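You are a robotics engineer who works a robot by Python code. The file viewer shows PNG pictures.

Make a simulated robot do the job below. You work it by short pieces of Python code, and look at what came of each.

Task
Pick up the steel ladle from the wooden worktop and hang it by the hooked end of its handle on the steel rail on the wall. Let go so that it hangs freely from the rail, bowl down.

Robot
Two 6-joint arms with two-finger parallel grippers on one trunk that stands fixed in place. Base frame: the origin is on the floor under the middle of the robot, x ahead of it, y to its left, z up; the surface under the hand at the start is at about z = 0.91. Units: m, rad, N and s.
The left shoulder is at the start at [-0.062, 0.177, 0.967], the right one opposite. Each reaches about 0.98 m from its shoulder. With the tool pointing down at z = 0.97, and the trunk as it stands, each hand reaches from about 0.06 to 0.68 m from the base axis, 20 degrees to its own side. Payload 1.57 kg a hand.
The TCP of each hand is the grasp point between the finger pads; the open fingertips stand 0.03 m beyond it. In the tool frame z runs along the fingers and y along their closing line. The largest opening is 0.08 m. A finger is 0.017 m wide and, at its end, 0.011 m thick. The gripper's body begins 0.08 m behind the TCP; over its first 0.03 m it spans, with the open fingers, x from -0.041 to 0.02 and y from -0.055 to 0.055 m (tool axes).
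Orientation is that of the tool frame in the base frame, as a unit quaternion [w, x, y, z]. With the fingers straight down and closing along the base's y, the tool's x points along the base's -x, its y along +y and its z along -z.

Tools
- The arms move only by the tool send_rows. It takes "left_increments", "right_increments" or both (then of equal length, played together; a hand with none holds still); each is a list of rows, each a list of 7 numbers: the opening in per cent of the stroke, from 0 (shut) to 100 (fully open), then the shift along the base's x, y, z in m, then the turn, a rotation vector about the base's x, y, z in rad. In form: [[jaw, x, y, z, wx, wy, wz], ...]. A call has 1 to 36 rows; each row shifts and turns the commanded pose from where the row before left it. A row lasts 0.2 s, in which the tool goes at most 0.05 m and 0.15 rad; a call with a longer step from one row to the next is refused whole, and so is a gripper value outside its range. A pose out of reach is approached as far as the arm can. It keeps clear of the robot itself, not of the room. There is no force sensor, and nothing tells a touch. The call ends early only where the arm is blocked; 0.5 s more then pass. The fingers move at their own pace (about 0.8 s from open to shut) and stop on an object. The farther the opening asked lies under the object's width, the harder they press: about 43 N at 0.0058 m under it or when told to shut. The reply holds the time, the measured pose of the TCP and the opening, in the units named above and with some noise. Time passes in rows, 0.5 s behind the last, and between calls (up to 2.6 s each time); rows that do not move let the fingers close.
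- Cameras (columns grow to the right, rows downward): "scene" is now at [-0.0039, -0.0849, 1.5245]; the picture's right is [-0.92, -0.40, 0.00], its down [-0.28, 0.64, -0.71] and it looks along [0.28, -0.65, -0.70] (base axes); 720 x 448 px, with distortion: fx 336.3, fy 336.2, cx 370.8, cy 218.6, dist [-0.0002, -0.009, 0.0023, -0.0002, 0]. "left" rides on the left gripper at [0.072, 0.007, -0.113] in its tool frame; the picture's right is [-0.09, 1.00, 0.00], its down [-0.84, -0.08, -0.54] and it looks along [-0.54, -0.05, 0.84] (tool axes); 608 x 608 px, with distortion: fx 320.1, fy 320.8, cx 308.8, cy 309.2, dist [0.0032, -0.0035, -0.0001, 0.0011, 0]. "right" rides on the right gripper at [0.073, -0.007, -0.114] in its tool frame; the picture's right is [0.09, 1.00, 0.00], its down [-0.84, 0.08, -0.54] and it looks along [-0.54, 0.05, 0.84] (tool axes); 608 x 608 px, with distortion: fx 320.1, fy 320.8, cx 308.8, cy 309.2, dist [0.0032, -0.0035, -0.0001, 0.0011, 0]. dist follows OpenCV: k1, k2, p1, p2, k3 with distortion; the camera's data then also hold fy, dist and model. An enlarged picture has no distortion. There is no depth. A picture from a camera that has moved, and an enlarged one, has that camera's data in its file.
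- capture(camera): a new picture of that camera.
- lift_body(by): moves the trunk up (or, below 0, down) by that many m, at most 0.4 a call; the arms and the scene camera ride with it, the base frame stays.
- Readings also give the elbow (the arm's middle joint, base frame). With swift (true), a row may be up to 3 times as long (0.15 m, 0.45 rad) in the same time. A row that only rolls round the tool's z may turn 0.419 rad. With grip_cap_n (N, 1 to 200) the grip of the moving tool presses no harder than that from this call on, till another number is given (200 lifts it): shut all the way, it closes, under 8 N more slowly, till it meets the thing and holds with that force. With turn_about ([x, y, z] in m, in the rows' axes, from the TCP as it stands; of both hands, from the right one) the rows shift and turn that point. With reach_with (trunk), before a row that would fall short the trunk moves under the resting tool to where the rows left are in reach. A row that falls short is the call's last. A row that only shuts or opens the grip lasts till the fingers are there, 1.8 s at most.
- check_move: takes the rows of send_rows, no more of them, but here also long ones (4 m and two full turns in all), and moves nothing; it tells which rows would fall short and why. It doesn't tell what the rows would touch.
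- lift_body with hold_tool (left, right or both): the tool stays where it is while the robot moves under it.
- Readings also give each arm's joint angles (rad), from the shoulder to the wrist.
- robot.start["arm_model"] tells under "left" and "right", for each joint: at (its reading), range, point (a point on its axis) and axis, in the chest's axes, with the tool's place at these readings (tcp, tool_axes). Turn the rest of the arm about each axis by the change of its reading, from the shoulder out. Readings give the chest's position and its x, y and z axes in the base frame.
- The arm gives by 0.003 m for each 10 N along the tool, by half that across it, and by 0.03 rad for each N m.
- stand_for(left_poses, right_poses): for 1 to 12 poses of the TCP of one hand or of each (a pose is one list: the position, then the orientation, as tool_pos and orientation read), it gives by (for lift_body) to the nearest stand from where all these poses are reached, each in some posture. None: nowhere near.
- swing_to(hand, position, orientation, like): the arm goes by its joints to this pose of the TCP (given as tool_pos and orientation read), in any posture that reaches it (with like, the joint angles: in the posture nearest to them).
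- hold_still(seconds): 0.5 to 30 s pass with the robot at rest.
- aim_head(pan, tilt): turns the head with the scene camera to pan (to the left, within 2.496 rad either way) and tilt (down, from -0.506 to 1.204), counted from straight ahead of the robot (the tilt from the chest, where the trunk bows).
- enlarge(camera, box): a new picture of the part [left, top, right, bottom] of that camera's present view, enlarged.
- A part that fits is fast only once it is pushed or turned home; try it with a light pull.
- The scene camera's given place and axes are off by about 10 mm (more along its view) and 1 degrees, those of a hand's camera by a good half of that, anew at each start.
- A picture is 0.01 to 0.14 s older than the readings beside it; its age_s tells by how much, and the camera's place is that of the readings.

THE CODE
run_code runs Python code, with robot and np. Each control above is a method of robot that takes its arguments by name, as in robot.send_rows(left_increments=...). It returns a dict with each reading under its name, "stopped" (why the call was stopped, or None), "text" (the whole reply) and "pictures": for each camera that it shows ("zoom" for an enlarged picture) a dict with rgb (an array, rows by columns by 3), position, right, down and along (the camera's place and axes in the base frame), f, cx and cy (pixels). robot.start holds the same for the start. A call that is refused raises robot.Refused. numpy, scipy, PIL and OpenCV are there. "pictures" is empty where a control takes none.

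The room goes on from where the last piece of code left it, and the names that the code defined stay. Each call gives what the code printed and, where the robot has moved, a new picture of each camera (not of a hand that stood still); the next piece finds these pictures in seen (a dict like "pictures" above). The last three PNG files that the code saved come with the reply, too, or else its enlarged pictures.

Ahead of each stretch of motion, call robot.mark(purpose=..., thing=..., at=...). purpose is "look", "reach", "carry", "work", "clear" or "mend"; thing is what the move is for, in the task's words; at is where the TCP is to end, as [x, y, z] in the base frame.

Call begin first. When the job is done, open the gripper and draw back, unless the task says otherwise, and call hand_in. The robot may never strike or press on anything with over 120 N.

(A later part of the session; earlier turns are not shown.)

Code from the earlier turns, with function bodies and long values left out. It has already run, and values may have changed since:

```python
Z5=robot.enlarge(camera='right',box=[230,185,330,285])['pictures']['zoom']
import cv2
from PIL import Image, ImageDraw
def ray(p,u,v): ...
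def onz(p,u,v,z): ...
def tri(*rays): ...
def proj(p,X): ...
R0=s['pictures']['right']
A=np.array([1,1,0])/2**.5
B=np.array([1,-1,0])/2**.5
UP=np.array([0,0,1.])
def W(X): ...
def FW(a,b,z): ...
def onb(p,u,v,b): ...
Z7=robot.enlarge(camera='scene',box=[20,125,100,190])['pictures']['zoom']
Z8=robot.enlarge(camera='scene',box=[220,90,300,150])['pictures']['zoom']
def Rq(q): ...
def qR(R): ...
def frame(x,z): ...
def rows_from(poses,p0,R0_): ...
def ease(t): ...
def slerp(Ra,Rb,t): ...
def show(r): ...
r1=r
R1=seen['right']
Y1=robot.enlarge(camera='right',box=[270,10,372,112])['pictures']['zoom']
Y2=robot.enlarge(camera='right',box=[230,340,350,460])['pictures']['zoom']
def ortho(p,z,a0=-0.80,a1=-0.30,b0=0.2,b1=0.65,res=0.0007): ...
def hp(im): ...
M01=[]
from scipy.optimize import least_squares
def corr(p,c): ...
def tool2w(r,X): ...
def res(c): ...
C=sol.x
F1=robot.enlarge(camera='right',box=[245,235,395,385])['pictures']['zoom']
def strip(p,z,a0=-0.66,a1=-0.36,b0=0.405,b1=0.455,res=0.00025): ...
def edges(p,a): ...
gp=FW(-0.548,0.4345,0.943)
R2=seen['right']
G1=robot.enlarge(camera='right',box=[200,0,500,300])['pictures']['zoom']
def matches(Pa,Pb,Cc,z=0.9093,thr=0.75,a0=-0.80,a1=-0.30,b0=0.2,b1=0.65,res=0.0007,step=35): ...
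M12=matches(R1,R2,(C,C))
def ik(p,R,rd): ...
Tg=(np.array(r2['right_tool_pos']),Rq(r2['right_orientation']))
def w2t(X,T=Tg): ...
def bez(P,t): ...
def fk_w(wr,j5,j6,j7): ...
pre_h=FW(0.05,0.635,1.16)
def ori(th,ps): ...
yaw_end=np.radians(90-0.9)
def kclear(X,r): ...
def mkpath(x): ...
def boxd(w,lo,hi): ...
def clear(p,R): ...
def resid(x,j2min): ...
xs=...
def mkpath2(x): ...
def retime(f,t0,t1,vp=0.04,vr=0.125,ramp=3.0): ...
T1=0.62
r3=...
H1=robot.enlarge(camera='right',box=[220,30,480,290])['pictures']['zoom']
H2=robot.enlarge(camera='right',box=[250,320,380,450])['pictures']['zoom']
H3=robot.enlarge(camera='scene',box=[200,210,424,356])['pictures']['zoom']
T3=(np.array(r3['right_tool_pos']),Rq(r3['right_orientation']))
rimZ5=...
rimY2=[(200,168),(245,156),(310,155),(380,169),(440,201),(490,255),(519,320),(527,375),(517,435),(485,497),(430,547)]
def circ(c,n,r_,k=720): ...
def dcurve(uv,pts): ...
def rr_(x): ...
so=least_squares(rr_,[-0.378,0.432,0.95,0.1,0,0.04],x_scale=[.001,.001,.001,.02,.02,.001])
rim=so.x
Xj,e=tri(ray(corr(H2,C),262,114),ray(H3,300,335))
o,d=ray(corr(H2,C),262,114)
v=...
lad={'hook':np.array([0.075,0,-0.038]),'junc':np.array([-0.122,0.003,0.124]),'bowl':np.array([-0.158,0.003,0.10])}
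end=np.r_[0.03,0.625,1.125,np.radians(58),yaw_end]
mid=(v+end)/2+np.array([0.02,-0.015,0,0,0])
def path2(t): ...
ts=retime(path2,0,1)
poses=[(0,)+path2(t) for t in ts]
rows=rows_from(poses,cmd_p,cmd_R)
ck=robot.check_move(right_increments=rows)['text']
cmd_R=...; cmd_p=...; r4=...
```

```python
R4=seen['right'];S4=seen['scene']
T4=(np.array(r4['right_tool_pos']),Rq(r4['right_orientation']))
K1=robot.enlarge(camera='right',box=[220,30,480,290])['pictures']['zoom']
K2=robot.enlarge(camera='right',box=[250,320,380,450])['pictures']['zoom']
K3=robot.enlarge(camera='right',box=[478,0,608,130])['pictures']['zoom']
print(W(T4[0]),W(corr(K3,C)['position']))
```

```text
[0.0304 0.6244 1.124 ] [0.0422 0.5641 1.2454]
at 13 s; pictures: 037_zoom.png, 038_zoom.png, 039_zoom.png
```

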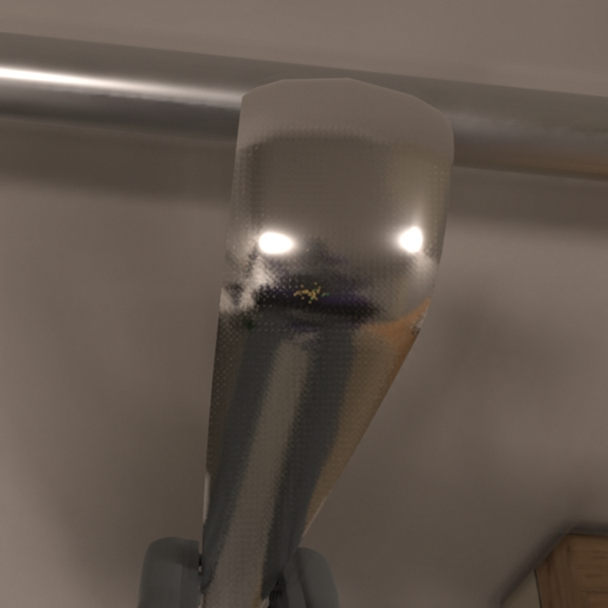

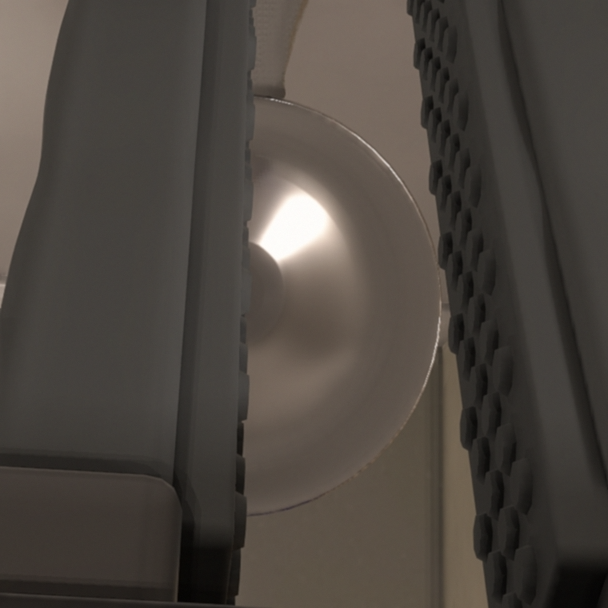

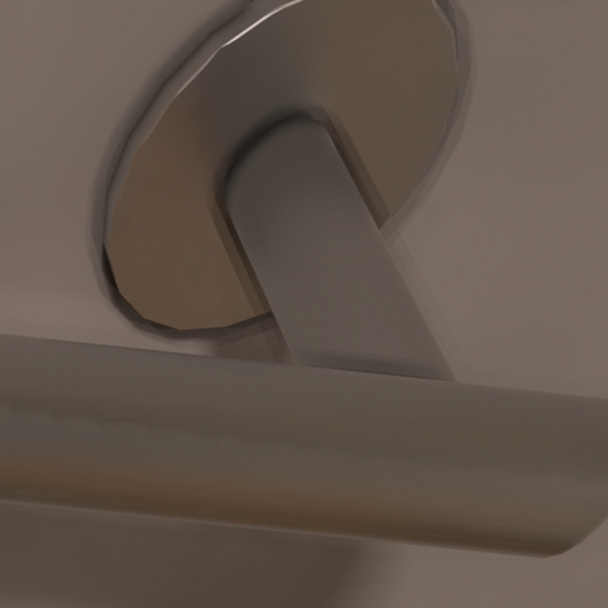

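```python
K4=robot.enlarge(camera='right',box=[0,0,130,130])['pictures']['zoom']
K5=robot.enlarge(camera='right',box=[200,0,330,130])['pictures']['zoom']
K6=robot.enlarge(camera='scene',box=[140,110,260,185])['pictures']['zoom']
```

```text
at 13 s; pictures: 040_zoom.png, 041_zoom.png, 042_zoom.png
```

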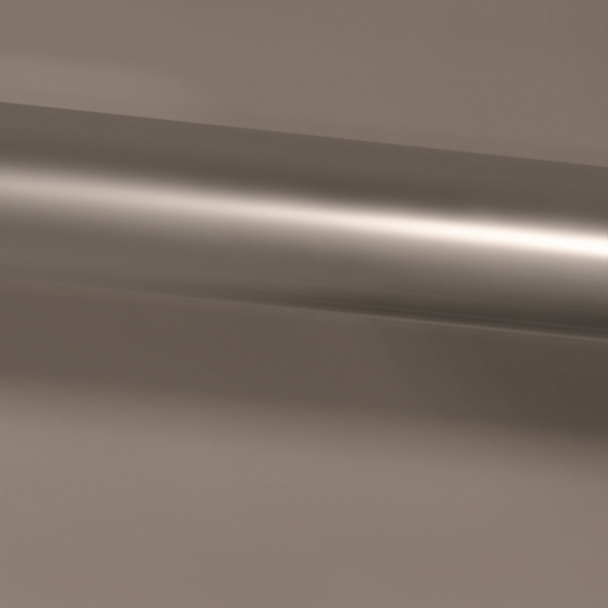

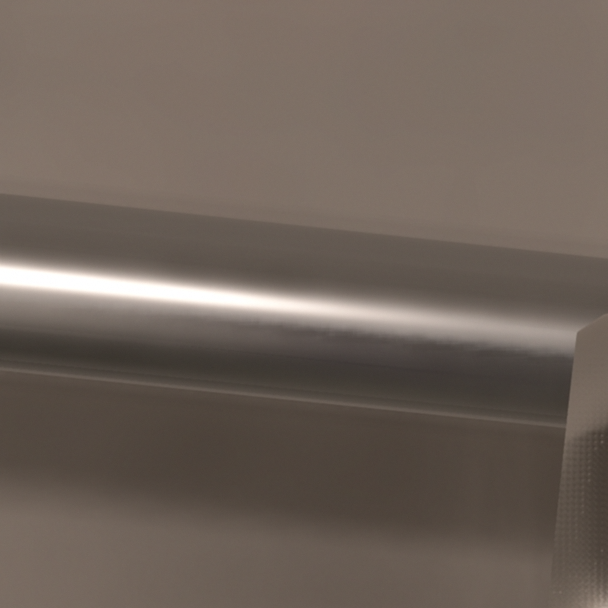

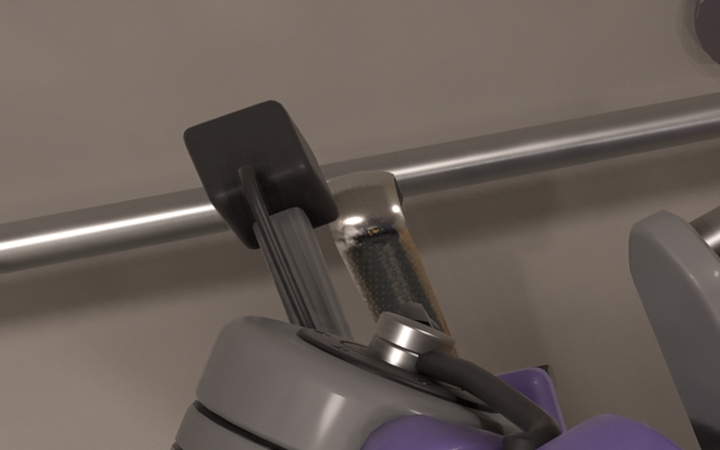

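```python
K7=robot.enlarge(camera='scene',box=[300,150,620,349])['pictures']['zoom']
C0=np.zeros(6)
MS=matches(K7,R0,(C0,C),thr=0.7,a0=-0.80,a1=-0.14,b0=0.17,b1=0.85,res=0.001,step=20)
print(len(MS),np.mean([m[2:] for m in MS],0),np.std([m[2:] for m in MS],0))
MS4=matches(K7,R4,(C0,C),thr=0.6,a0=-0.45,a1=-0.10,b0=0.55,b1=0.9,res=0.001,step=12)
print(len(MS4),[np.round(m[2:],4) for m in MS4])
XS=[(m[0],onz(corr(R0,C),*m[1],0.9093)) for m in MS]
print(np.min([W(x[1]) for x in XS],0),np.max([W(x[1]) for x in XS],0))
print('corner by hand cam',W(onz(corr(R4,C),466,259,0.9093)),'wall edge',W(onz(corr(R4,C),607,270,0.9093)),'left edge',W(onz(corr(R4,C),500,459,0.9093)))
Image.fromarray(np.hstack([ortho(K7,0.9093,-0.8,-0.14,0.17,0.85,0.0013)[0],ortho(corr(R0,C),0.9093,-0.8,-0.14,0.17,0.85,0.0013)[0],ortho(corr(R4,C),0.9093,-0.8,-0.14,0.17,0.85,0.0013)[0]])).save('o2.png')
```

```text
114 [-0.0086  0.0127] [0.0007 0.0015]
41 [array([-0.0074,  0.0093]), array([-0.0061,  0.0093]), array([-0.0085,  0.0097]), array([-0.0061,  0.0094]), array([-0.008 ,  0.0096]), array([-0.0067,  0.0096]), array([-0.0073,  0.0096]), array([-0.0062,  0.0099]), array([-0.0069,  0.0099]), array([-0.0061,  0.0101]), array([-0.006 ,  0.0101]), array([-0.0059,  0.01  ]), array([-0.0066,  0.01  ]), array([-0.0058,  0.0103]), array([-0.0057,  0.0102]), array([-0.0056,  0.0102]), array([-0.006 ,  0.0101]), array([-0.0064,  0.0105]), array([-0.0067,  0.0106]), array([-0.0059,  0.0105]), array([-0.0057,  0.0104]), array([-0.0055,  0.0104]), array([-0.0055,  0.0103]), array([-0.0058,  0.0103]), array([-0.0052,  0.0106]), array([-0.0066,  0.0107]), array([-0.0067,  0.0107]), array([-0.0065,  0.0106]), array([-0.0055,  0.0105]), array([-0.0054,  0.0104]), array([-0.0054,  0.0103]), array([-0.0057,  0.0103]), array([-0.0063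,  0.0107]), array([-0.0063,  0.0107]), array([-0.0065,  0.0107]), array([-0.0065,  0.0107]), array([-0.0064,  0.0107]), array([-0.0062,  0.0106]), array([-0.0062,  0.0105]), array([-0.0052,  0.0104]), array([-0.0053,  0.0103])]
[-0.7001  0.33    0.9093] [-0.42    0.69    0.9093]
corner by hand cam [-0.1782  0.814   0.9093] wall edge [-0.3721  0.8146  0.9093] left edge [-0.1719  0.5761  0.9093]
at 13 s; pictures: o2.png
```

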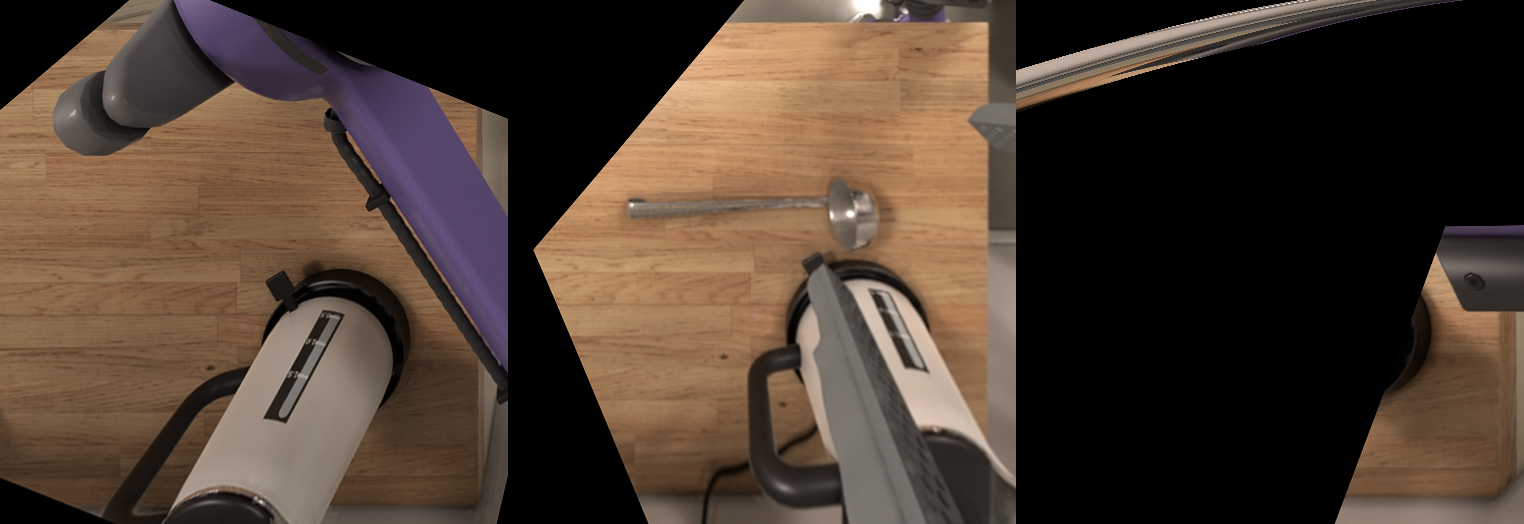

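```python
def refine(p,q0,q1,n=8,w=4):
    g=cv2.GaussianBlur(np.array(p['rgb']).astype(np.float32),(0,0),0.8)
    q0=np.array(q0,float);q1=np.array(q1,float);t=(q1-q0)/np.linalg.norm(q1-q0);nn=np.array([-t[1],t[0]]);out=[]
    for k in np.linspace(0.06,0.94,n):
        c=q0+k*(q1-q0);ss=np.arange(-w,w+0.01,0.25);al=np.arange(-8,9)
        P=(c+ss[:,None,None]*nn+al[None,:,None]*t).astype(np.float32)
        pr=cv2.remap(g,P[...,0],P[...,1],cv2.INTER_LINEAR).mean(1)
        gr=np.linalg.norm(pr[4:]-pr[:-4],axis=1);out.append(c+ss[2+gr.argmax()]*nn)
    return np.array(out)
railobs=[('h4',K3,(0,334),(607,399),1),('h4',K3,(0,501),(545,556),-1),('h4',K4,(0,102),(607,167),1),('h4',K4,(320,309),(607,339),-1),('h4',K5,(0,193),(607,258),1),('h4',K5,(0,370),(565,429),-1),
 ('s',Z8,(0,327),(390,255),1),('s',Z8,(0,385),(510,287),-1),('s',Z7,(330,270),(719,198),1),('s',Z7,(180,358),(719,259),-1)]
railobs=[(v,p,refine(p,a,b),sg) for v,p,a,b,sg in railobs]
postobs=[('h4',K3,(228,212),(297,362),1),('h4',K3,(330,130),(455,380),-1),('s',Z8,(383,182),(406,250),1),('s',Z8,(415,170),(446,243),-1)]
postobs=[(v,p,refine(p,a,b,4),sg) for v,p,a,b,sg in postobs]
views=['h0','h1','h2','h4']
def cam(v,p,x):
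    if v=='s': return corr(p,x[6:12])
    i=views.index(v);return corr(p,x[:6]+x[22+6*i:28+6*i])
def rays(p,uv):
    uv=np.atleast_2d(np.array(uv,float))
    if 'dist' in p:
        K=np.array([[p['f'],0,p['cx']],[0,p.get('fy',p['f']),p['cy']],[0,0,1.]])
        xy=cv2.undistortPoints(uv[:,None,:],K,np.array(p['dist'],float))[:,0]
    else: xy=(uv-[p['cx'],p['cy']])/p['f']
    d=np.array(p['along'])+xy[:,:1]*np.array(p['right'])+xy[:,1:]*np.array(p['down'])
    return np.array(p['position']),d/np.linalg.norm(d,axis=1,keepdims=True)
def onzs(p,uv,z):
    o,d=rays(p,uv);return o+d*((z-o[2])/d[:,2:])
def linedist(p,uv,P0,ax,ref):
    o,d=rays(p,uv);n=np.cross(d,ax);n/=np.linalg.norm(n,axis=1,keepdims=True);n*=np.sign(n@ref)[:,None]
    return n@(o-P0)
pairs=[('h0',R0,'h1',R1,M01,0.0006),('h1',R1,'h2',R2,M12,0.0004),('s',K7,'h0',R0,MS,0.0012),('s',K7,'h4',R4,MS4,0.001)]
pairs=[(a,b,c,d,np.array([m[0] for m in M]),np.array([m[1] for m in M]),sg) for a,b,c,d,M,sg in pairs]
def railof(x): 
    ax=A+x[15]*B+x[16]*UP;return FW(0.03,x[13],x[14]),ax/np.linalg.norm(ax)
def bres(x,verbose=False):
    out=[]
    for va,pa,vb,pb,ua,ub,sg in pairs:
        out.append(((onzs(cam(va,pa,x),ua,x[12])-onzs(cam(vb,pb,x),ub,x[12]))[:,:2]/sg).ravel())
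    P0,ax=railof(x)
    for v,p,uv,sg in railobs:
        out.append((linedist(cam(v,p,x),uv,P0,ax,UP+B)-sg*x[17])/(0.0004 if v=='s' else 0.0002))
    Pp=P0+ax*(x[18]-0.03);axp=np.cross(ax,UP);axp/=np.linalg.norm(axp)
    for v,p,uv,sg in postobs:
        out.append((linedist(cam(v,p,x),uv,Pp,axp,A)-sg*x[19])/(0.0005 if v=='s' else 0.0003))
    h=r1['right_opening']/2
    f=proj(corr(F1,x[:6]),tool2w(r1,[[x[20],-h,0.03],[x[20],h,0.03],[-x[20],h,0.03]]))
    out.append((f-np.array([(141,99),(478,128),(456,245)])).ravel()/6)
    out+= [x[:3]/0.004,x[3:6]/0.007,x[6:9]/0.010,x[9:12]/0.015,[(x[12]-0.91)/0.005,x[16]/0.003,x[21]]]
    out.append(x[22:]/np.tile([.0007]*3+[.002]*3,len(views)))
    if verbose: print([round(float(np.sqrt(np.mean(np.square(o)))),2) for o in out])
    return np.concatenate(out)
x0=np.r_[C[:6],np.zeros(6),0.9093,0.745,1.15,0,0,0.007,-0.10,0.006,0.007,0,np.zeros(6*len(views))]
so=least_squares(bres,x0,x_scale=0.001,loss='soft_l1');X4=so.x;bres(X4,True)
sd=np.sqrt(np.diag(np.linalg.inv(so.jac.T@so.jac)))
print('hand',X4[:6],'scene',X4[6:12],'table',X4[12]);print('rail b,z,yaw,tilt,r,post a,post r',X4[13:20],sd[13:20]);print(X4[22:].reshape(-1,6))
```

```text
[0.26, 0.28, 0.16, 0.44, 0.07, 0.69, 0.04, 0.55, 0.08, 1.04, 0.05, 0.09, 0.29, 0.2, 0.1, 0.07, 0.3, 0.27, 0.39, 0.75, 0.51, 0.62, 0.3, 0.36, 0.62]
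hand [-0.0051 -0.0009 -0.0006 -0.0012 -0.0041  0.0044] scene [-0.0069  0.0078 -0.0027 -0.0018  0.0061  0.0043] table 0.9069426395302577
rail b,z,yaw,tilt,r,post a,post r [ 0.7508  1.1469  0.0037  0.0005  0.0078 -0.0996  0.006 ] [0.0016 0.0019 0.0051 0.0023 0.     0.0012 0.0001]
[[ 0.0005  0.0004 -0.0007 -0.0005  0.0005 -0.0003]
 [-0.0001 -0.0001  0.0002  0.0008 -0.0009  0.0005]
 [-0.001  -0.0003  0.0007  0.0005 -0.0002 -0.0009]
 [ 0.0007  0.0002 -0.0004 -0.0015  0.0008  0.0013]]
at 13 s; pictures: none, as the robot has not moved
```

```python
Ch=X4[:6]
def toolcam(p,T):
    q=corr(p,Ch);Ri=T[1].inv();q=dict(q)
    q['position']=Ri.apply(q['position']-T[0])
    for k in('right','down','along'): q[k]=Ri.apply(q[k])
    return q
for nm,p,T in (('G1',G1,Tg),('H1',H1,T3),('K1',K1,T4)):
    q=toolcam(p,T);print(nm,q['position'],q['along'],q['right'])
TC={k:toolcam(K1,T4)[k] for k in('position','right','down','along')}
def tc(p): q=dict(p);q.update(TC);return q
els=np.radians(np.arange(12,-30,-0.05));tl=np.arange(-0.05,0.40,0.001)
def unwrap(p):
    E,Tt=np.meshgrid(els,tl,indexing='ij')
    X=TC['position']+np.stack([np.sin(E),Tt,np.cos(E)],-1).reshape(-1,3)
    uv=proj(tc(p),X).reshape(E.shape+(2,)).astype(np.float32)
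    return cv2.remap(np.array(p['rgb']),uv[...,0],uv[...,1],cv2.INTER_CUBIC)
U=[unwrap(p) for p in (G1,H1,K1)]
im=Image.fromarray(np.hstack(U));d=ImageDraw.Draw(im)
for y in range(0,840,100): d.text((2,y),str(y));d.line([(0,y),(10,y)])
im.save('unwrap.png')
```

```text
G1 [ 0.0743 -0.0103 -0.1159] [-0.5413  0.0461  0.8396] [ 0.0827  0.9966 -0.0014]
H1 [ 0.0739 -0.0122 -0.1145] [-0.5427  0.0462  0.8387] [0.0857 0.9963 0.0006]
K1 [ 0.0729 -0.0122 -0.1148] [-0.5395  0.0455  0.8408] [ 0.084   0.9964 -0.0002]
at 13 s; pictures: unwrap.png
```

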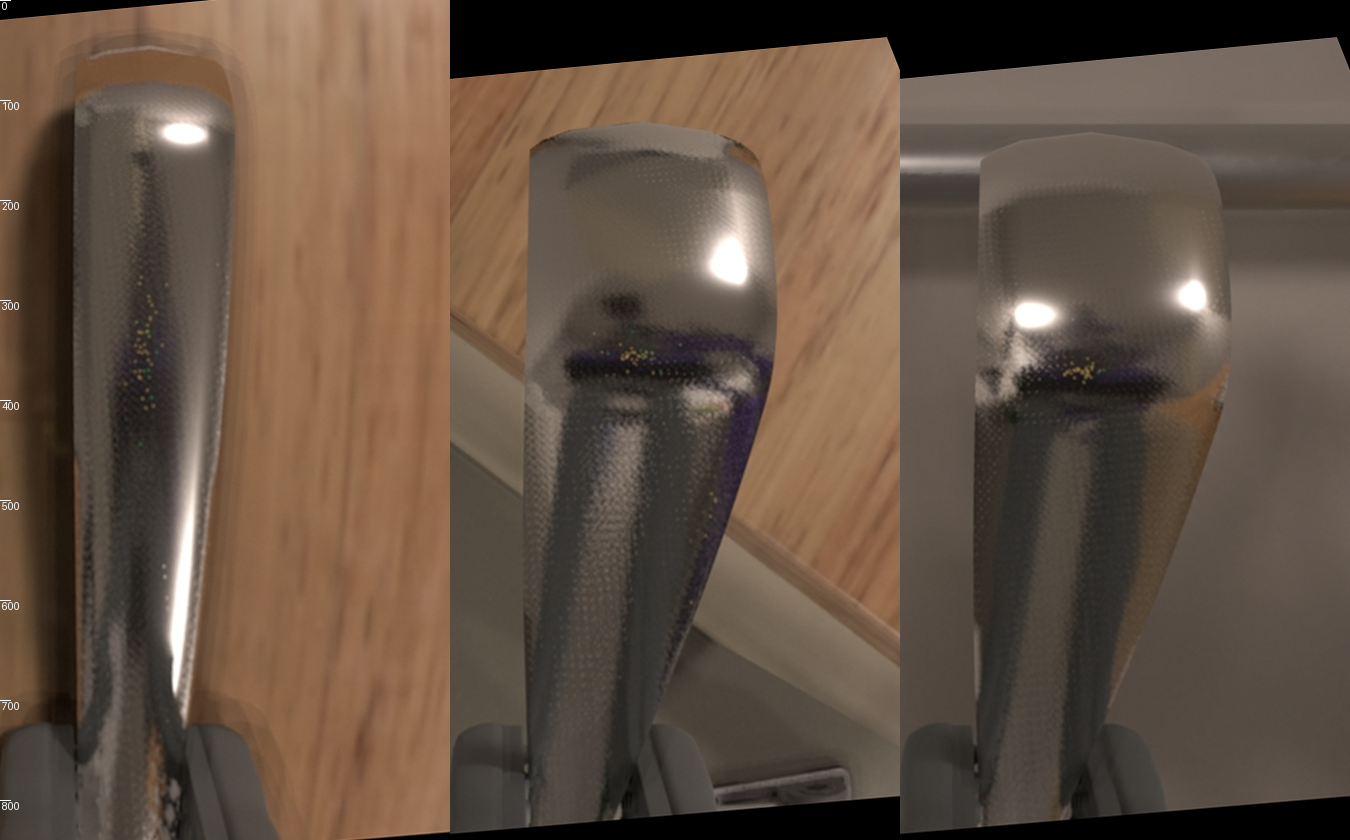

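```python
hc=np.array([0.0666,0.0,-0.0244]);al=np.radians(42.7)
P0,ax=railof(X4)
up_h=cmd_R.apply([np.cos(al),0,-np.sin(al)]);print('handle up',W(up_h),'hook centre now',W(T4[0]+T4[1].apply(hc)),'rail',W(P0))
tgt=P0+0.034*up_h-0.002*B-cmd_R.apply(hc)
print(W(tgt),W(cmd_p))
p_start=cmd_p.copy();N=7
poses=[]
for i in range(1,N+1):
    e=ease(i/N);w=W(p_start)+(W(tgt)-W(p_start))*np.array([e,e,e**2])
    poses.append((0,FW(*w),cmd_R))
rows=rows_from(poses,cmd_p,cmd_R)
ck=robot.check_move(right_increments=rows)['text'];print(ck)
if 'every row is in reach' in ck:
    robot.mark(purpose='carry',thing='steel ladle',at=[float(q) for q in P0-cmd_R.apply(hc)])
    r=robot.send_rows(right_increments=rows);show(r);r5=r
    cmd_p,cmd_R=poses[-1][1:]
```

```text
handle up [ 0.     -0.1857  0.9826] hook centre now [0.0303 0.6389 1.1934] rail [0.03   0.7508 1.1469]
[0.03   0.7279 1.1109] [0.03  0.625 1.125]
rows 7 max step 0.0231 max turn 0.0
every row is in reach
stopped None
clock 14.5
right_tool_pos [0.5346, -0.4939, 1.1107]
right_orientation [0.185, 0.808, -0.335, 0.449]
right_opening 0.0152
right_joint angles [0.415, 0.117, 0.0, 1.604, -0.574, 0.532, -2.37]
right_elbow [0.0281, -0.1932, 1.2986]
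right joints allow a turn about the tool's z of [5.411, -0.524]
trunk travel left (down, up) [-0.252, 0.076]
chest position [-0.0917, 0.0005, 0.9723]
chest axes [[0.9873, 0.0, -0.1592], [0.0, 1.0, 0.0001], [0.1592, -0.0001, 0.9873]]
head pan, tilt [-1.164, 0.778]
at 14 s; pictures: scene, right
```

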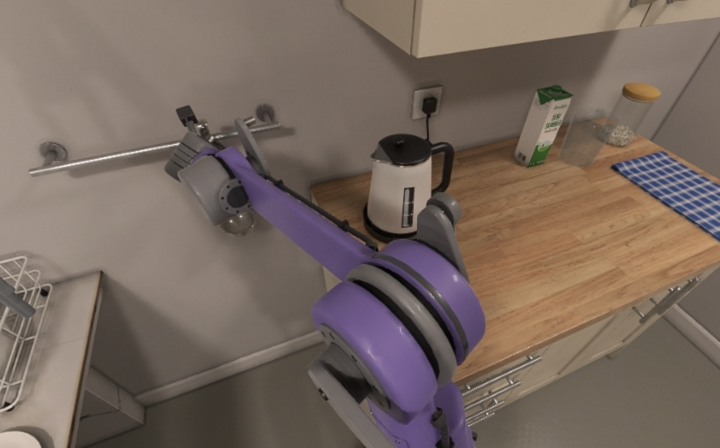

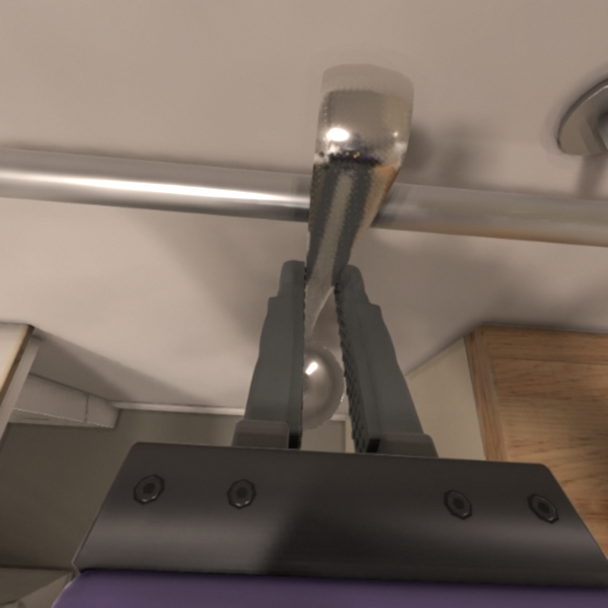

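```python
R5=seen['right'];S5=seen['scene']
T5=(np.array(r5['right_tool_pos']),Rq(r5['right_orientation']))
N1=robot.enlarge(camera='right',box=[220,30,480,290])['pictures']['zoom']
N2=robot.enlarge(camera='right',box=[60,110,220,270])['pictures']['zoom']
N3=robot.enlarge(camera='right',box=[420,130,580,290])['pictures']['zoom']
print(W(T5[0]),W(corr(N1,Ch)['position']))
```

```text
[0.0288 0.7273 1.1107] [0.0414 0.6678 1.2341]
at 14 s; pictures: 047_zoom.png, 048_zoom.png, 049_zoom.png
```

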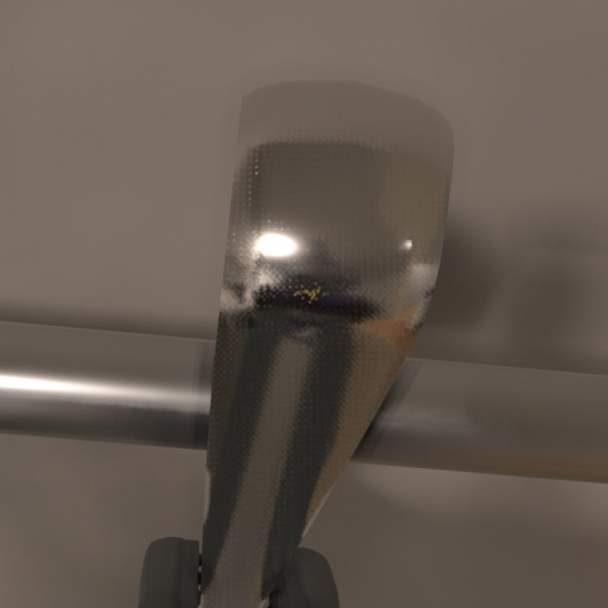

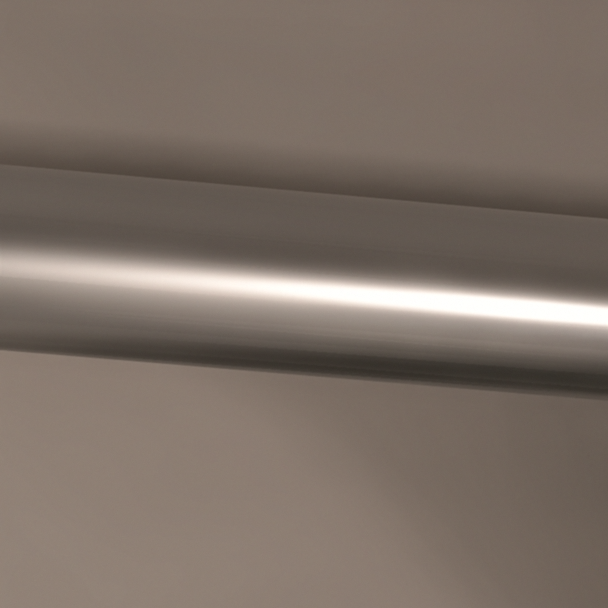

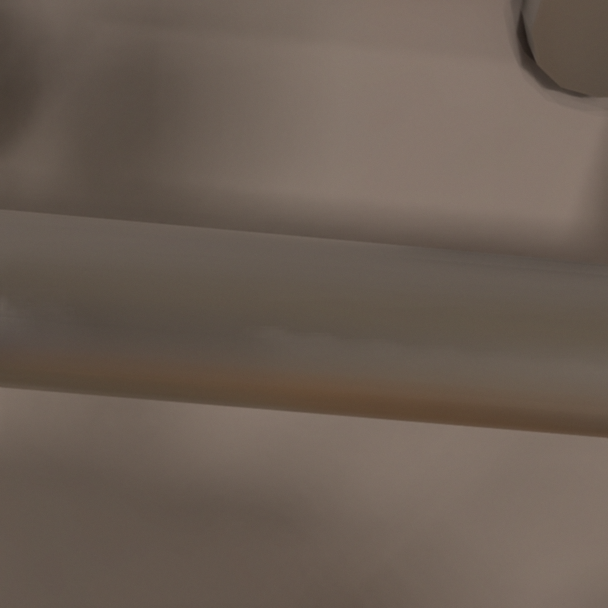

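```python
new=[('h5',N2,(0,164),(607,218),1),('h5',N2,(0,350),(607,399),-1),('h5',N3,(0,209),(400,245),1),('h5',N3,(0,387),(607,437),-1)]
railobs=railobs[:10]+[(v,p,refine(p,a,b),sg) for v,p,a,b,sg in new]
views=['h0','h1','h2','h4','h5']
so=least_squares(bres,np.r_[X4,np.zeros(6)],x_scale=0.001,loss='soft_l1');X5=so.x;bres(X5,True)
sd=np.sqrt(np.diag(np.linalg.inv(so.jac.T@so.jac)))
print('rail b,z,yaw,tilt,r,post a,post r',X5[13:20],sd[13:20]);print(X5[22:].reshape(-1,6))
# rail in the camera-fixed tool frame, from its apparent width alone
def railtool(obs,rad):
    def f(y):
        axx=np.array([y[2],1,y[3]]);axx/=np.linalg.norm(axx)
        return np.concatenate([linedist(tc(p),uv,np.array([y[0],0,y[1]]),axx,np.array([1.,0,0]))-sg*rad for v,p,uv,sg in obs])/0.0001
    return least_squares(f,[0.04,0,0,0],x_scale=0.001).x
uh=np.array([np.cos(al),0,-np.sin(al)]);nb=np.array([np.sin(al),0,np.cos(al)])
for rad in (X5[17],0.008):
    y=railtool(railobs[10:],rad);dv=np.array([y[0],0,y[1]])-hc
    print(rad,y,'rail rel. hook centre: along',dv@uh,'back',dv@nb)
# handle edges in the tool frame
def edge_profile(Uimg,rows_,guessL,guessR):
    g=cv2.GaussianBlur(Uimg.astype(np.float32),(0,0),1.0);out=[]
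    for y,l,r_ in zip(rows_,guessL,guessR):
        pr=g[y-1:y+2].mean(0);gr=np.r_[0,np.linalg.norm(pr[2:]-pr[:-2],axis=1),0]
        out.append((l-3+gr[l-3:l+4].argmax(),r_-3+gr[r_-3:r_+4].argmax()))
    return np.array(out)
rg=[130,200,300,400,500,600,700];eg=edge_profile(U[0],rg,[75,75,74,74,76,77,78],[235,232,227,220,211,199,188])
rk=[200,300,340,400,500,600,700];ek=edge_profile(U[2],rk,[80,77,76,75,74,74,75],[320,331,331,324,289,250,211])
print(eg[:,1]-eg[:,0],ek[:,1]-ek[:,0])
piv=np.array([0,0.0165]);a0=np.radians(5.5);cp=TC['position'][[0,2]]
def hit(e,a):
    dd=np.array([np.sin(e),np.cos(e)]);u=np.array([np.cos(a),-np.sin(a)])
    t_,s_=np.linalg.solve(np.stack([dd,-u],1),piv-cp);return t_,s_
ws=np.array([(hit(els[y],a0)[1],hit(els[y],a0)[0]*(e[1]-e[0])*0.001) for y,e in zip(rg,eg)]);print(ws)
for y,e in zip(rk,ek):
    t_,s_=hit(els[y],al);w=np.interp(s_,ws[::-1,0],ws[::-1,1]);d_=w/((e[1]-e[0])*0.001)
    q=np.array([cp[0]+d_*np.sin(els[y]),0,cp[1]+d_*np.cos(els[y])])-hc
    print(y,round(s_,4),round(d_,4),'along',round(q@uh,4),'back',round(q@nb,4))
```

```text
[0.26, 0.28, 0.16, 0.44, 0.06, 0.72, 0.08, 0.66, 0.12, 0.96, 0.08, 0.08, 0.27, 0.18, 0.07, 0.11, 0.1, 0.06, 0.07, 0.11, 0.28, 0.21, 0.43, 0.73, 0.6, 0.62, 0.32, 0.46, 0.63]
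rail b,z,yaw,tilt,r,post a,post r [ 0.7506  1.1478  0.0027  0.0017  0.0078 -0.0998  0.006 ] [0.0014 0.0019 0.0042 0.0021 0.     0.0013 0.0001]
[[ 0.0006  0.0005 -0.0008 -0.0008  0.0006 -0.0005]
 [-0.0001 -0.      0.0001  0.0007 -0.0007  0.0005]
 [-0.001  -0.0003  0.0006  0.0005 -0.0001 -0.001 ]
 [ 0.0008  0.0001 -0.0011 -0.0007  0.0008  0.0007]
 [-0.      0.0002  0.0007 -0.0004 -0.0003  0.0009]]
0.007840798747357297 [ 0.0445  0.0005  0.0003 -0.0015] rail rel. hook centre: along -0.03317278498203344 back 0.003319163436212564
0.008 [ 0.0439  0.0029  0.0003 -0.0015] rail rel. hook centre: along -0.03518638850627215 back 0.004649232882047441
[160 156 157 150 136 126 112] [242 250 254 246 219 180 132]
[[0.0852 0.0198]
 [0.0776 0.0193]
 [0.0667 0.0196]
 [0.0555 0.0191]
 [0.0438 0.0177]
 [0.0314 0.017 ]
 [0.018  0.0158]]
200 0.1022 0.0818 along 0.0126 back -0.0001
300 0.0944 0.0792 along 0.0093 back -0.0069
340 0.0909 0.078 along 0.0083 back -0.0097
400 0.0852 0.0805 along 0.0037 back -0.0112
500 0.0737 0.0888 along -0.0074 back -0.0121
600 0.0588 0.107 along -0.0273 back -0.0098
700 0.0384 0.132 along -0.0543 back -0.0079
at 14 s; pictures: none, as the robot has not moved
```

```python
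back=cmd_R.apply(nb);dn=-cmd_R.apply(uh)
p_start=cmd_p.copy();N=6;poses=[]
for i in range(1,N+1):
    poses.append((0,p_start+back*0.004*ease(min(1,i/2.5))+dn*0.0345*ease(i/N),cmd_R))
rows=rows_from(poses,cmd_p,cmd_R)
robot.mark(purpose='carry',thing='steel ladle',at=[float(q) for q in poses[-1][1]])
r=robot.send_rows(right_increments=rows);show(r);r6=r
cmd_p=poses[-1][1];print(W(cmd_p),W(r['right_tool_pos']))
O1=robot.enlarge(camera='right',box=[220,30,480,290])['pictures']['zoom']
O2=robot.enlarge(camera='right',box=[60,20,220,180])['pictures']['zoom']
O3=robot.enlarge(camera='scene',box=[140,100,260,175])['pictures']['zoom']
```

```text
rows 6 max step 0.0086 max turn 0.0
stopped None
clock 15.9
right_tool_pos [0.5427, -0.5026, 1.0776]
right_orientation [0.185, 0.807, -0.336, 0.449]
right_opening 0.0152
right_joint angles [0.422, 0.168, 0.0, 1.696, -0.567, 0.531, -2.379]
right_elbow [0.0436, -0.2009, 1.2897]
right joints allow a turn about the tool's z of [5.411, -0.524]
trunk travel left (down, up) [-0.252, 0.076]
chest position [-0.0917, 0.0005, 0.9723]
chest axes [[0.9872, 0.0, -0.1592], [0.0, 1.0, 0.0001], [0.1592, -0.0001, 0.9872]]
head pan, tilt [-1.164, 0.778]
[0.03   0.7383 1.0778] [0.0284 0.7391 1.0776]
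at 16 s; pictures: scene, right, 051_zoom.png, 052_zoom.png, 053_zoom.png
```

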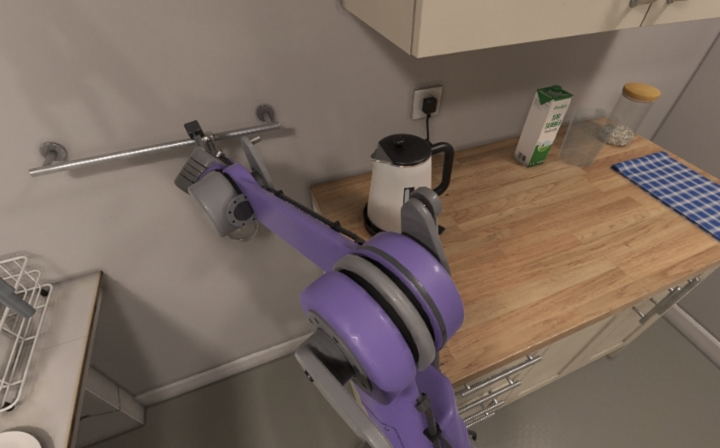

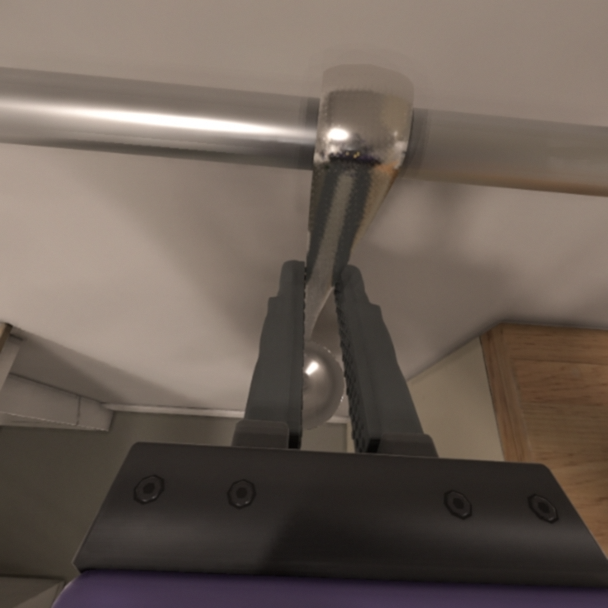

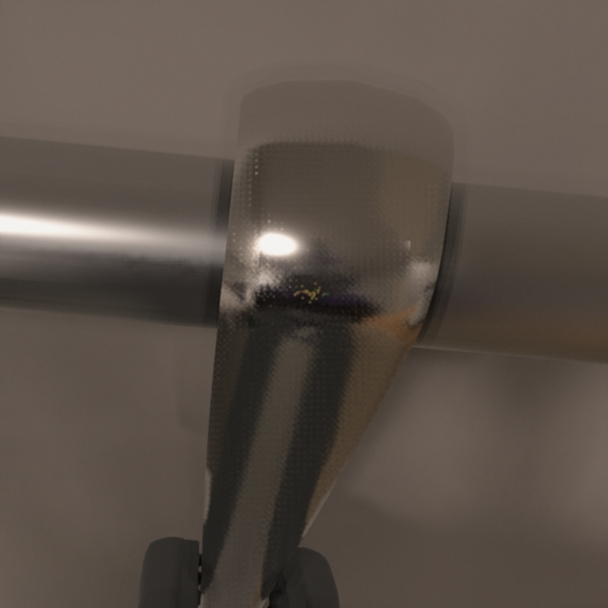

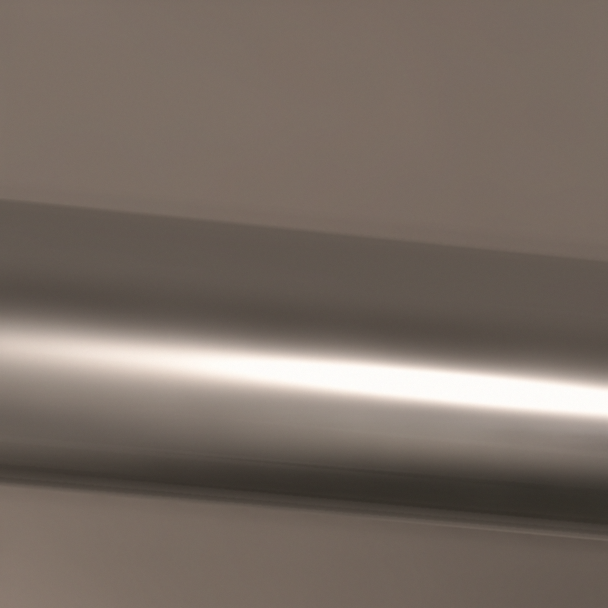

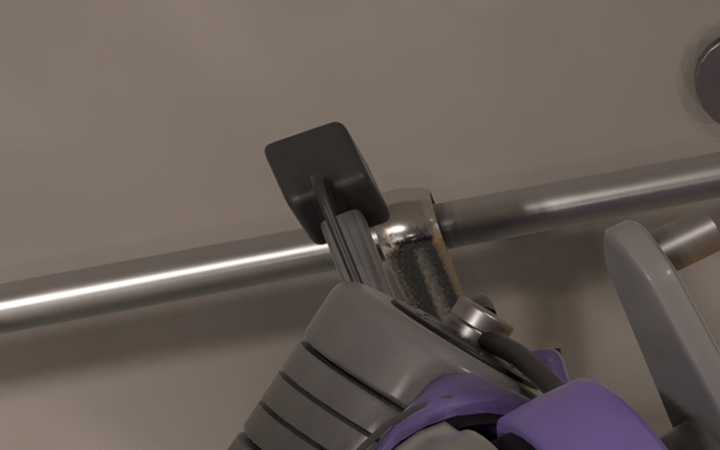

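```python
obs=[('h6',O2,refine(O2,(0,198),(607,261)),1),('h6',O2,refine(O2,(0,484),(607,540)),-1),('h6',O1,refine(O1,(470,183),(607,196)),1),('h6',O1,refine(O1,(430,348),(607,362)),-1)]
for rad in (X5[17],):
    y=railtool(obs,rad);dv=np.array([y[0],0,y[1]])-hc
    print(rad,y,'rail rel. hook centre: along',dv@uh,'back',dv@nb)
q=np.array([y[0],y[1]])-cp;print('rail el',np.degrees(np.arctan2(q[0],q[1])),np.linalg.norm(q))
e=np.radians(5.35);print('rail centre to hook outline ray',q@np.array([-np.cos(e),np.sin(e)]))
im=Image.fromarray(np.hstack([unwrap(N1),unwrap(O1)]));im.save('u2.png')
```

```text
0.007840798747357297 [ 0.0662 -0.0248 -0.0004 -0.0032] rail rel. hook centre: along -3.090680263488199e-05 back -0.000548487867471695
rail el -4.268476316644543 0.0903108310020995
rail centre to hook outline ray 0.015089738248193305
at 16 s; pictures: u2.png
```

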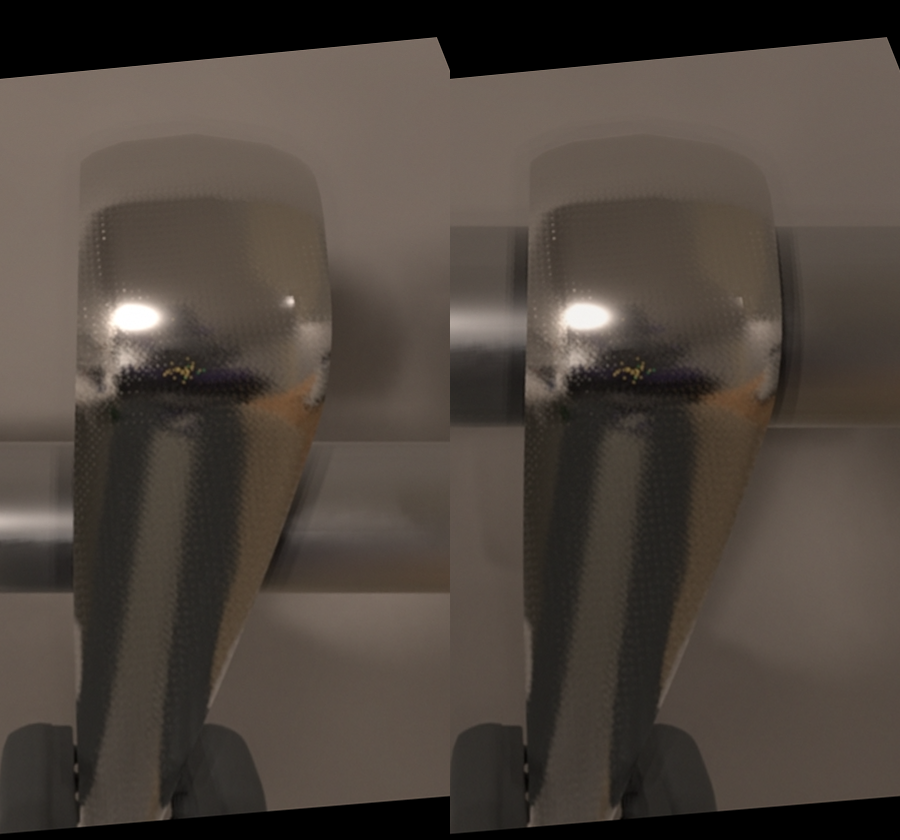

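```python
p1=cmd_p-UP*0.0022
robot.mark(purpose='carry',thing='steel ladle',at=[float(q) for q in p1])
r=robot.send_rows(right_increments=rows_from([(0,p1,cmd_R)],cmd_p,cmd_R));cmd_p=p1
tz=cmd_R.apply([0,0,1])
pend=p1-tz*0.15-UP*0.015
N=8;poses=[(60,p1,cmd_R)]
for i in range(1,N+1):
    e=ease(i/N);poses.append((60+40*min(1,i/5),p1-tz*0.15*e-UP*0.015*e**2,cmd_R))
rows=rows_from(poses,cmd_p,cmd_R)
print(W(pend),ik(pend,cmd_R,r)[0],clear(pend,cmd_R))
robot.mark(purpose='clear',thing='steel ladle',at=[float(q) for q in pend])
r=robot.send_rows(right_increments=rows);show(r);r7=r
cmd_p=pend
```

```text
rows 1 max step 0.0022 max turn 0.0
rows 9 max step 0.0275 max turn 0.0
[0.03   0.611  1.1401] [ 0.2999 -0.2012  1.5385  0.7175  0.6036 -2.2023] (np.float64(0.23671842395455905), np.float64(0.16154192214451263), np.float64(0.2772778781188075), np.float64(0.0756969678309118), np.float64(0.09059099791915359))
stopped None
clock 19.1
right_tool_pos [0.4513, -0.4119, 1.1396]
right_orientation [0.185, 0.807, -0.337, 0.448]
right_opening 0.0804
right_joint angles [0.3, -0.204, 0.0, 1.539, -0.717, 0.604, -2.199]
right_elbow [-0.0757, -0.1582, 1.3094]
right joints allow a turn about the tool's z of [5.236, -0.698]
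trunk travel left (down, up) [-0.252, 0.076]
chest position [-0.0917, 0.0006, 0.9723]
chest axes [[0.9873, 0.0, -0.1592], [0.0, 1.0, 0.0], [0.1592, 0.0, 0.9873]]
head pan, tilt [-1.164, 0.778]
at 19 s; pictures: scene, right
```

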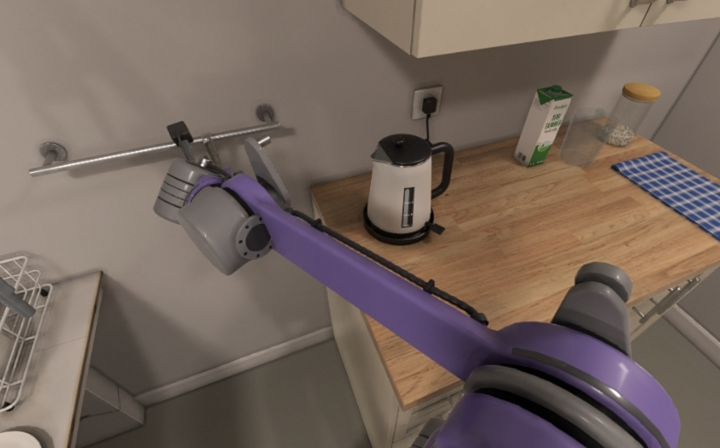

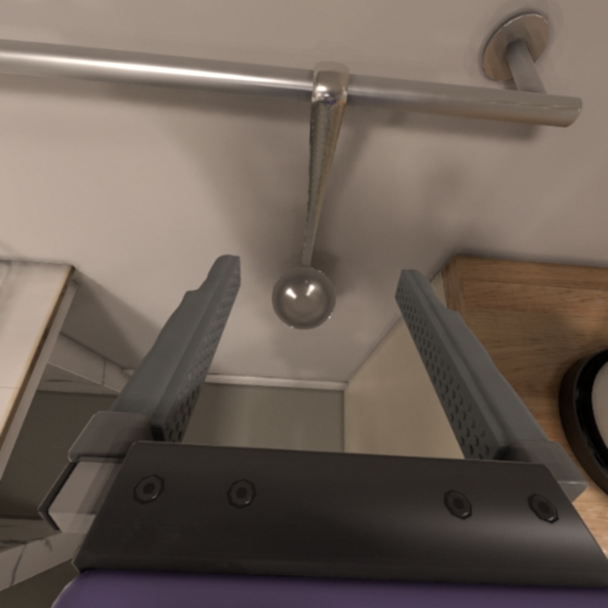

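```python
Q1=robot.enlarge(camera='right',box=[170,45,470,345])['pictures']['zoom']
robot.hold_still(seconds=2)
Q2=robot.enlarge(camera='right',box=[170,45,470,345])['pictures']['zoom']
print(np.abs(np.array(Q1['rgb']).astype(int)-np.array(Q2['rgb'])).mean())
P0,ax=railof(X5)
o,d=ray(corr(seen['right'],Ch),306,266)
for L in np.arange(0.39,0.44,0.005):
    X=o+L*d;print(W(X),round(np.linalg.norm(np.cross(X-P0,ax)),4))
```

```text
5.657983105378578
[0.0303 0.7642 0.935 ] 0.2132
[0.0302 0.7669 0.9308] 0.2176
[0.03   0.7696 0.9266] 0.222
[0.0299 0.7724 0.9224] 0.2264
[0.0298 0.7751 0.9182] 0.2309
[0.0296 0.7778 0.914 ] 0.2353
[0.0295 0.7805 0.9098] 0.2398
[0.0293 0.7832 0.9056] 0.2443
[0.0292 0.7859 0.9014] 0.2489
[0.0291 0.7886 0.8972] 0.2534
at 21 s; pictures: scene, 058_zoom.png, 060_zoom.png
```

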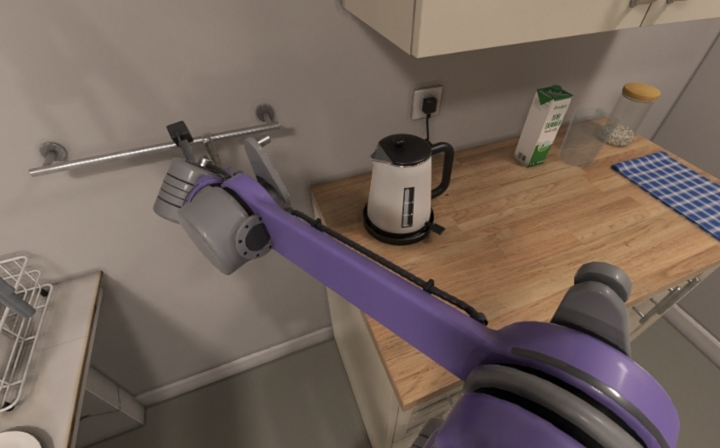

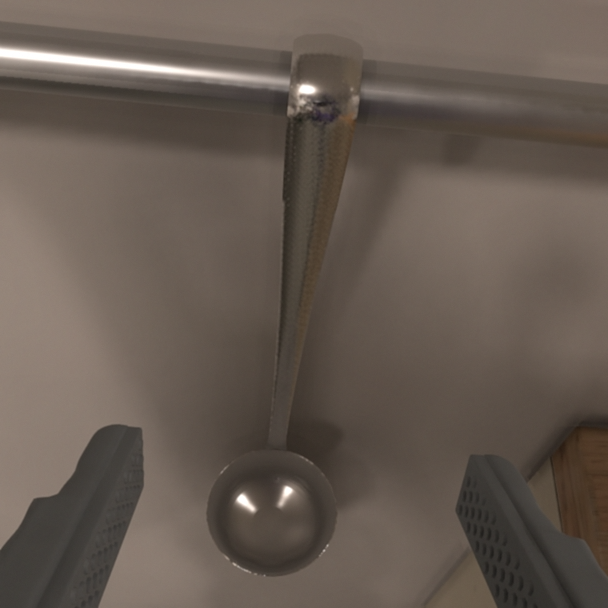

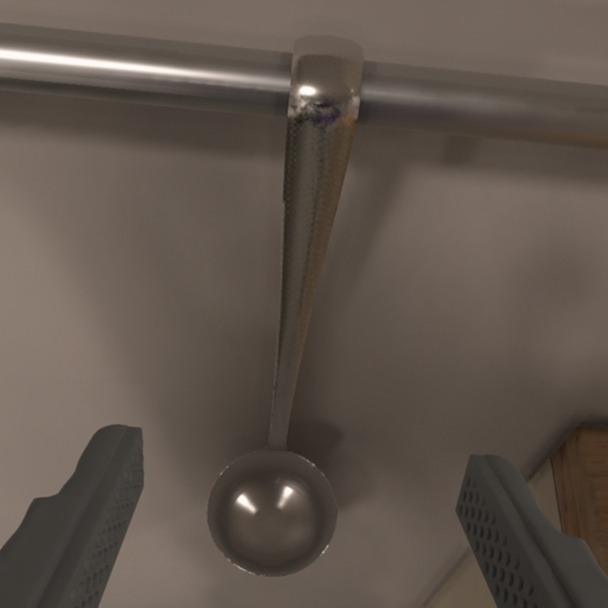

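Request:
hand_in()

```text
Handed in.
```

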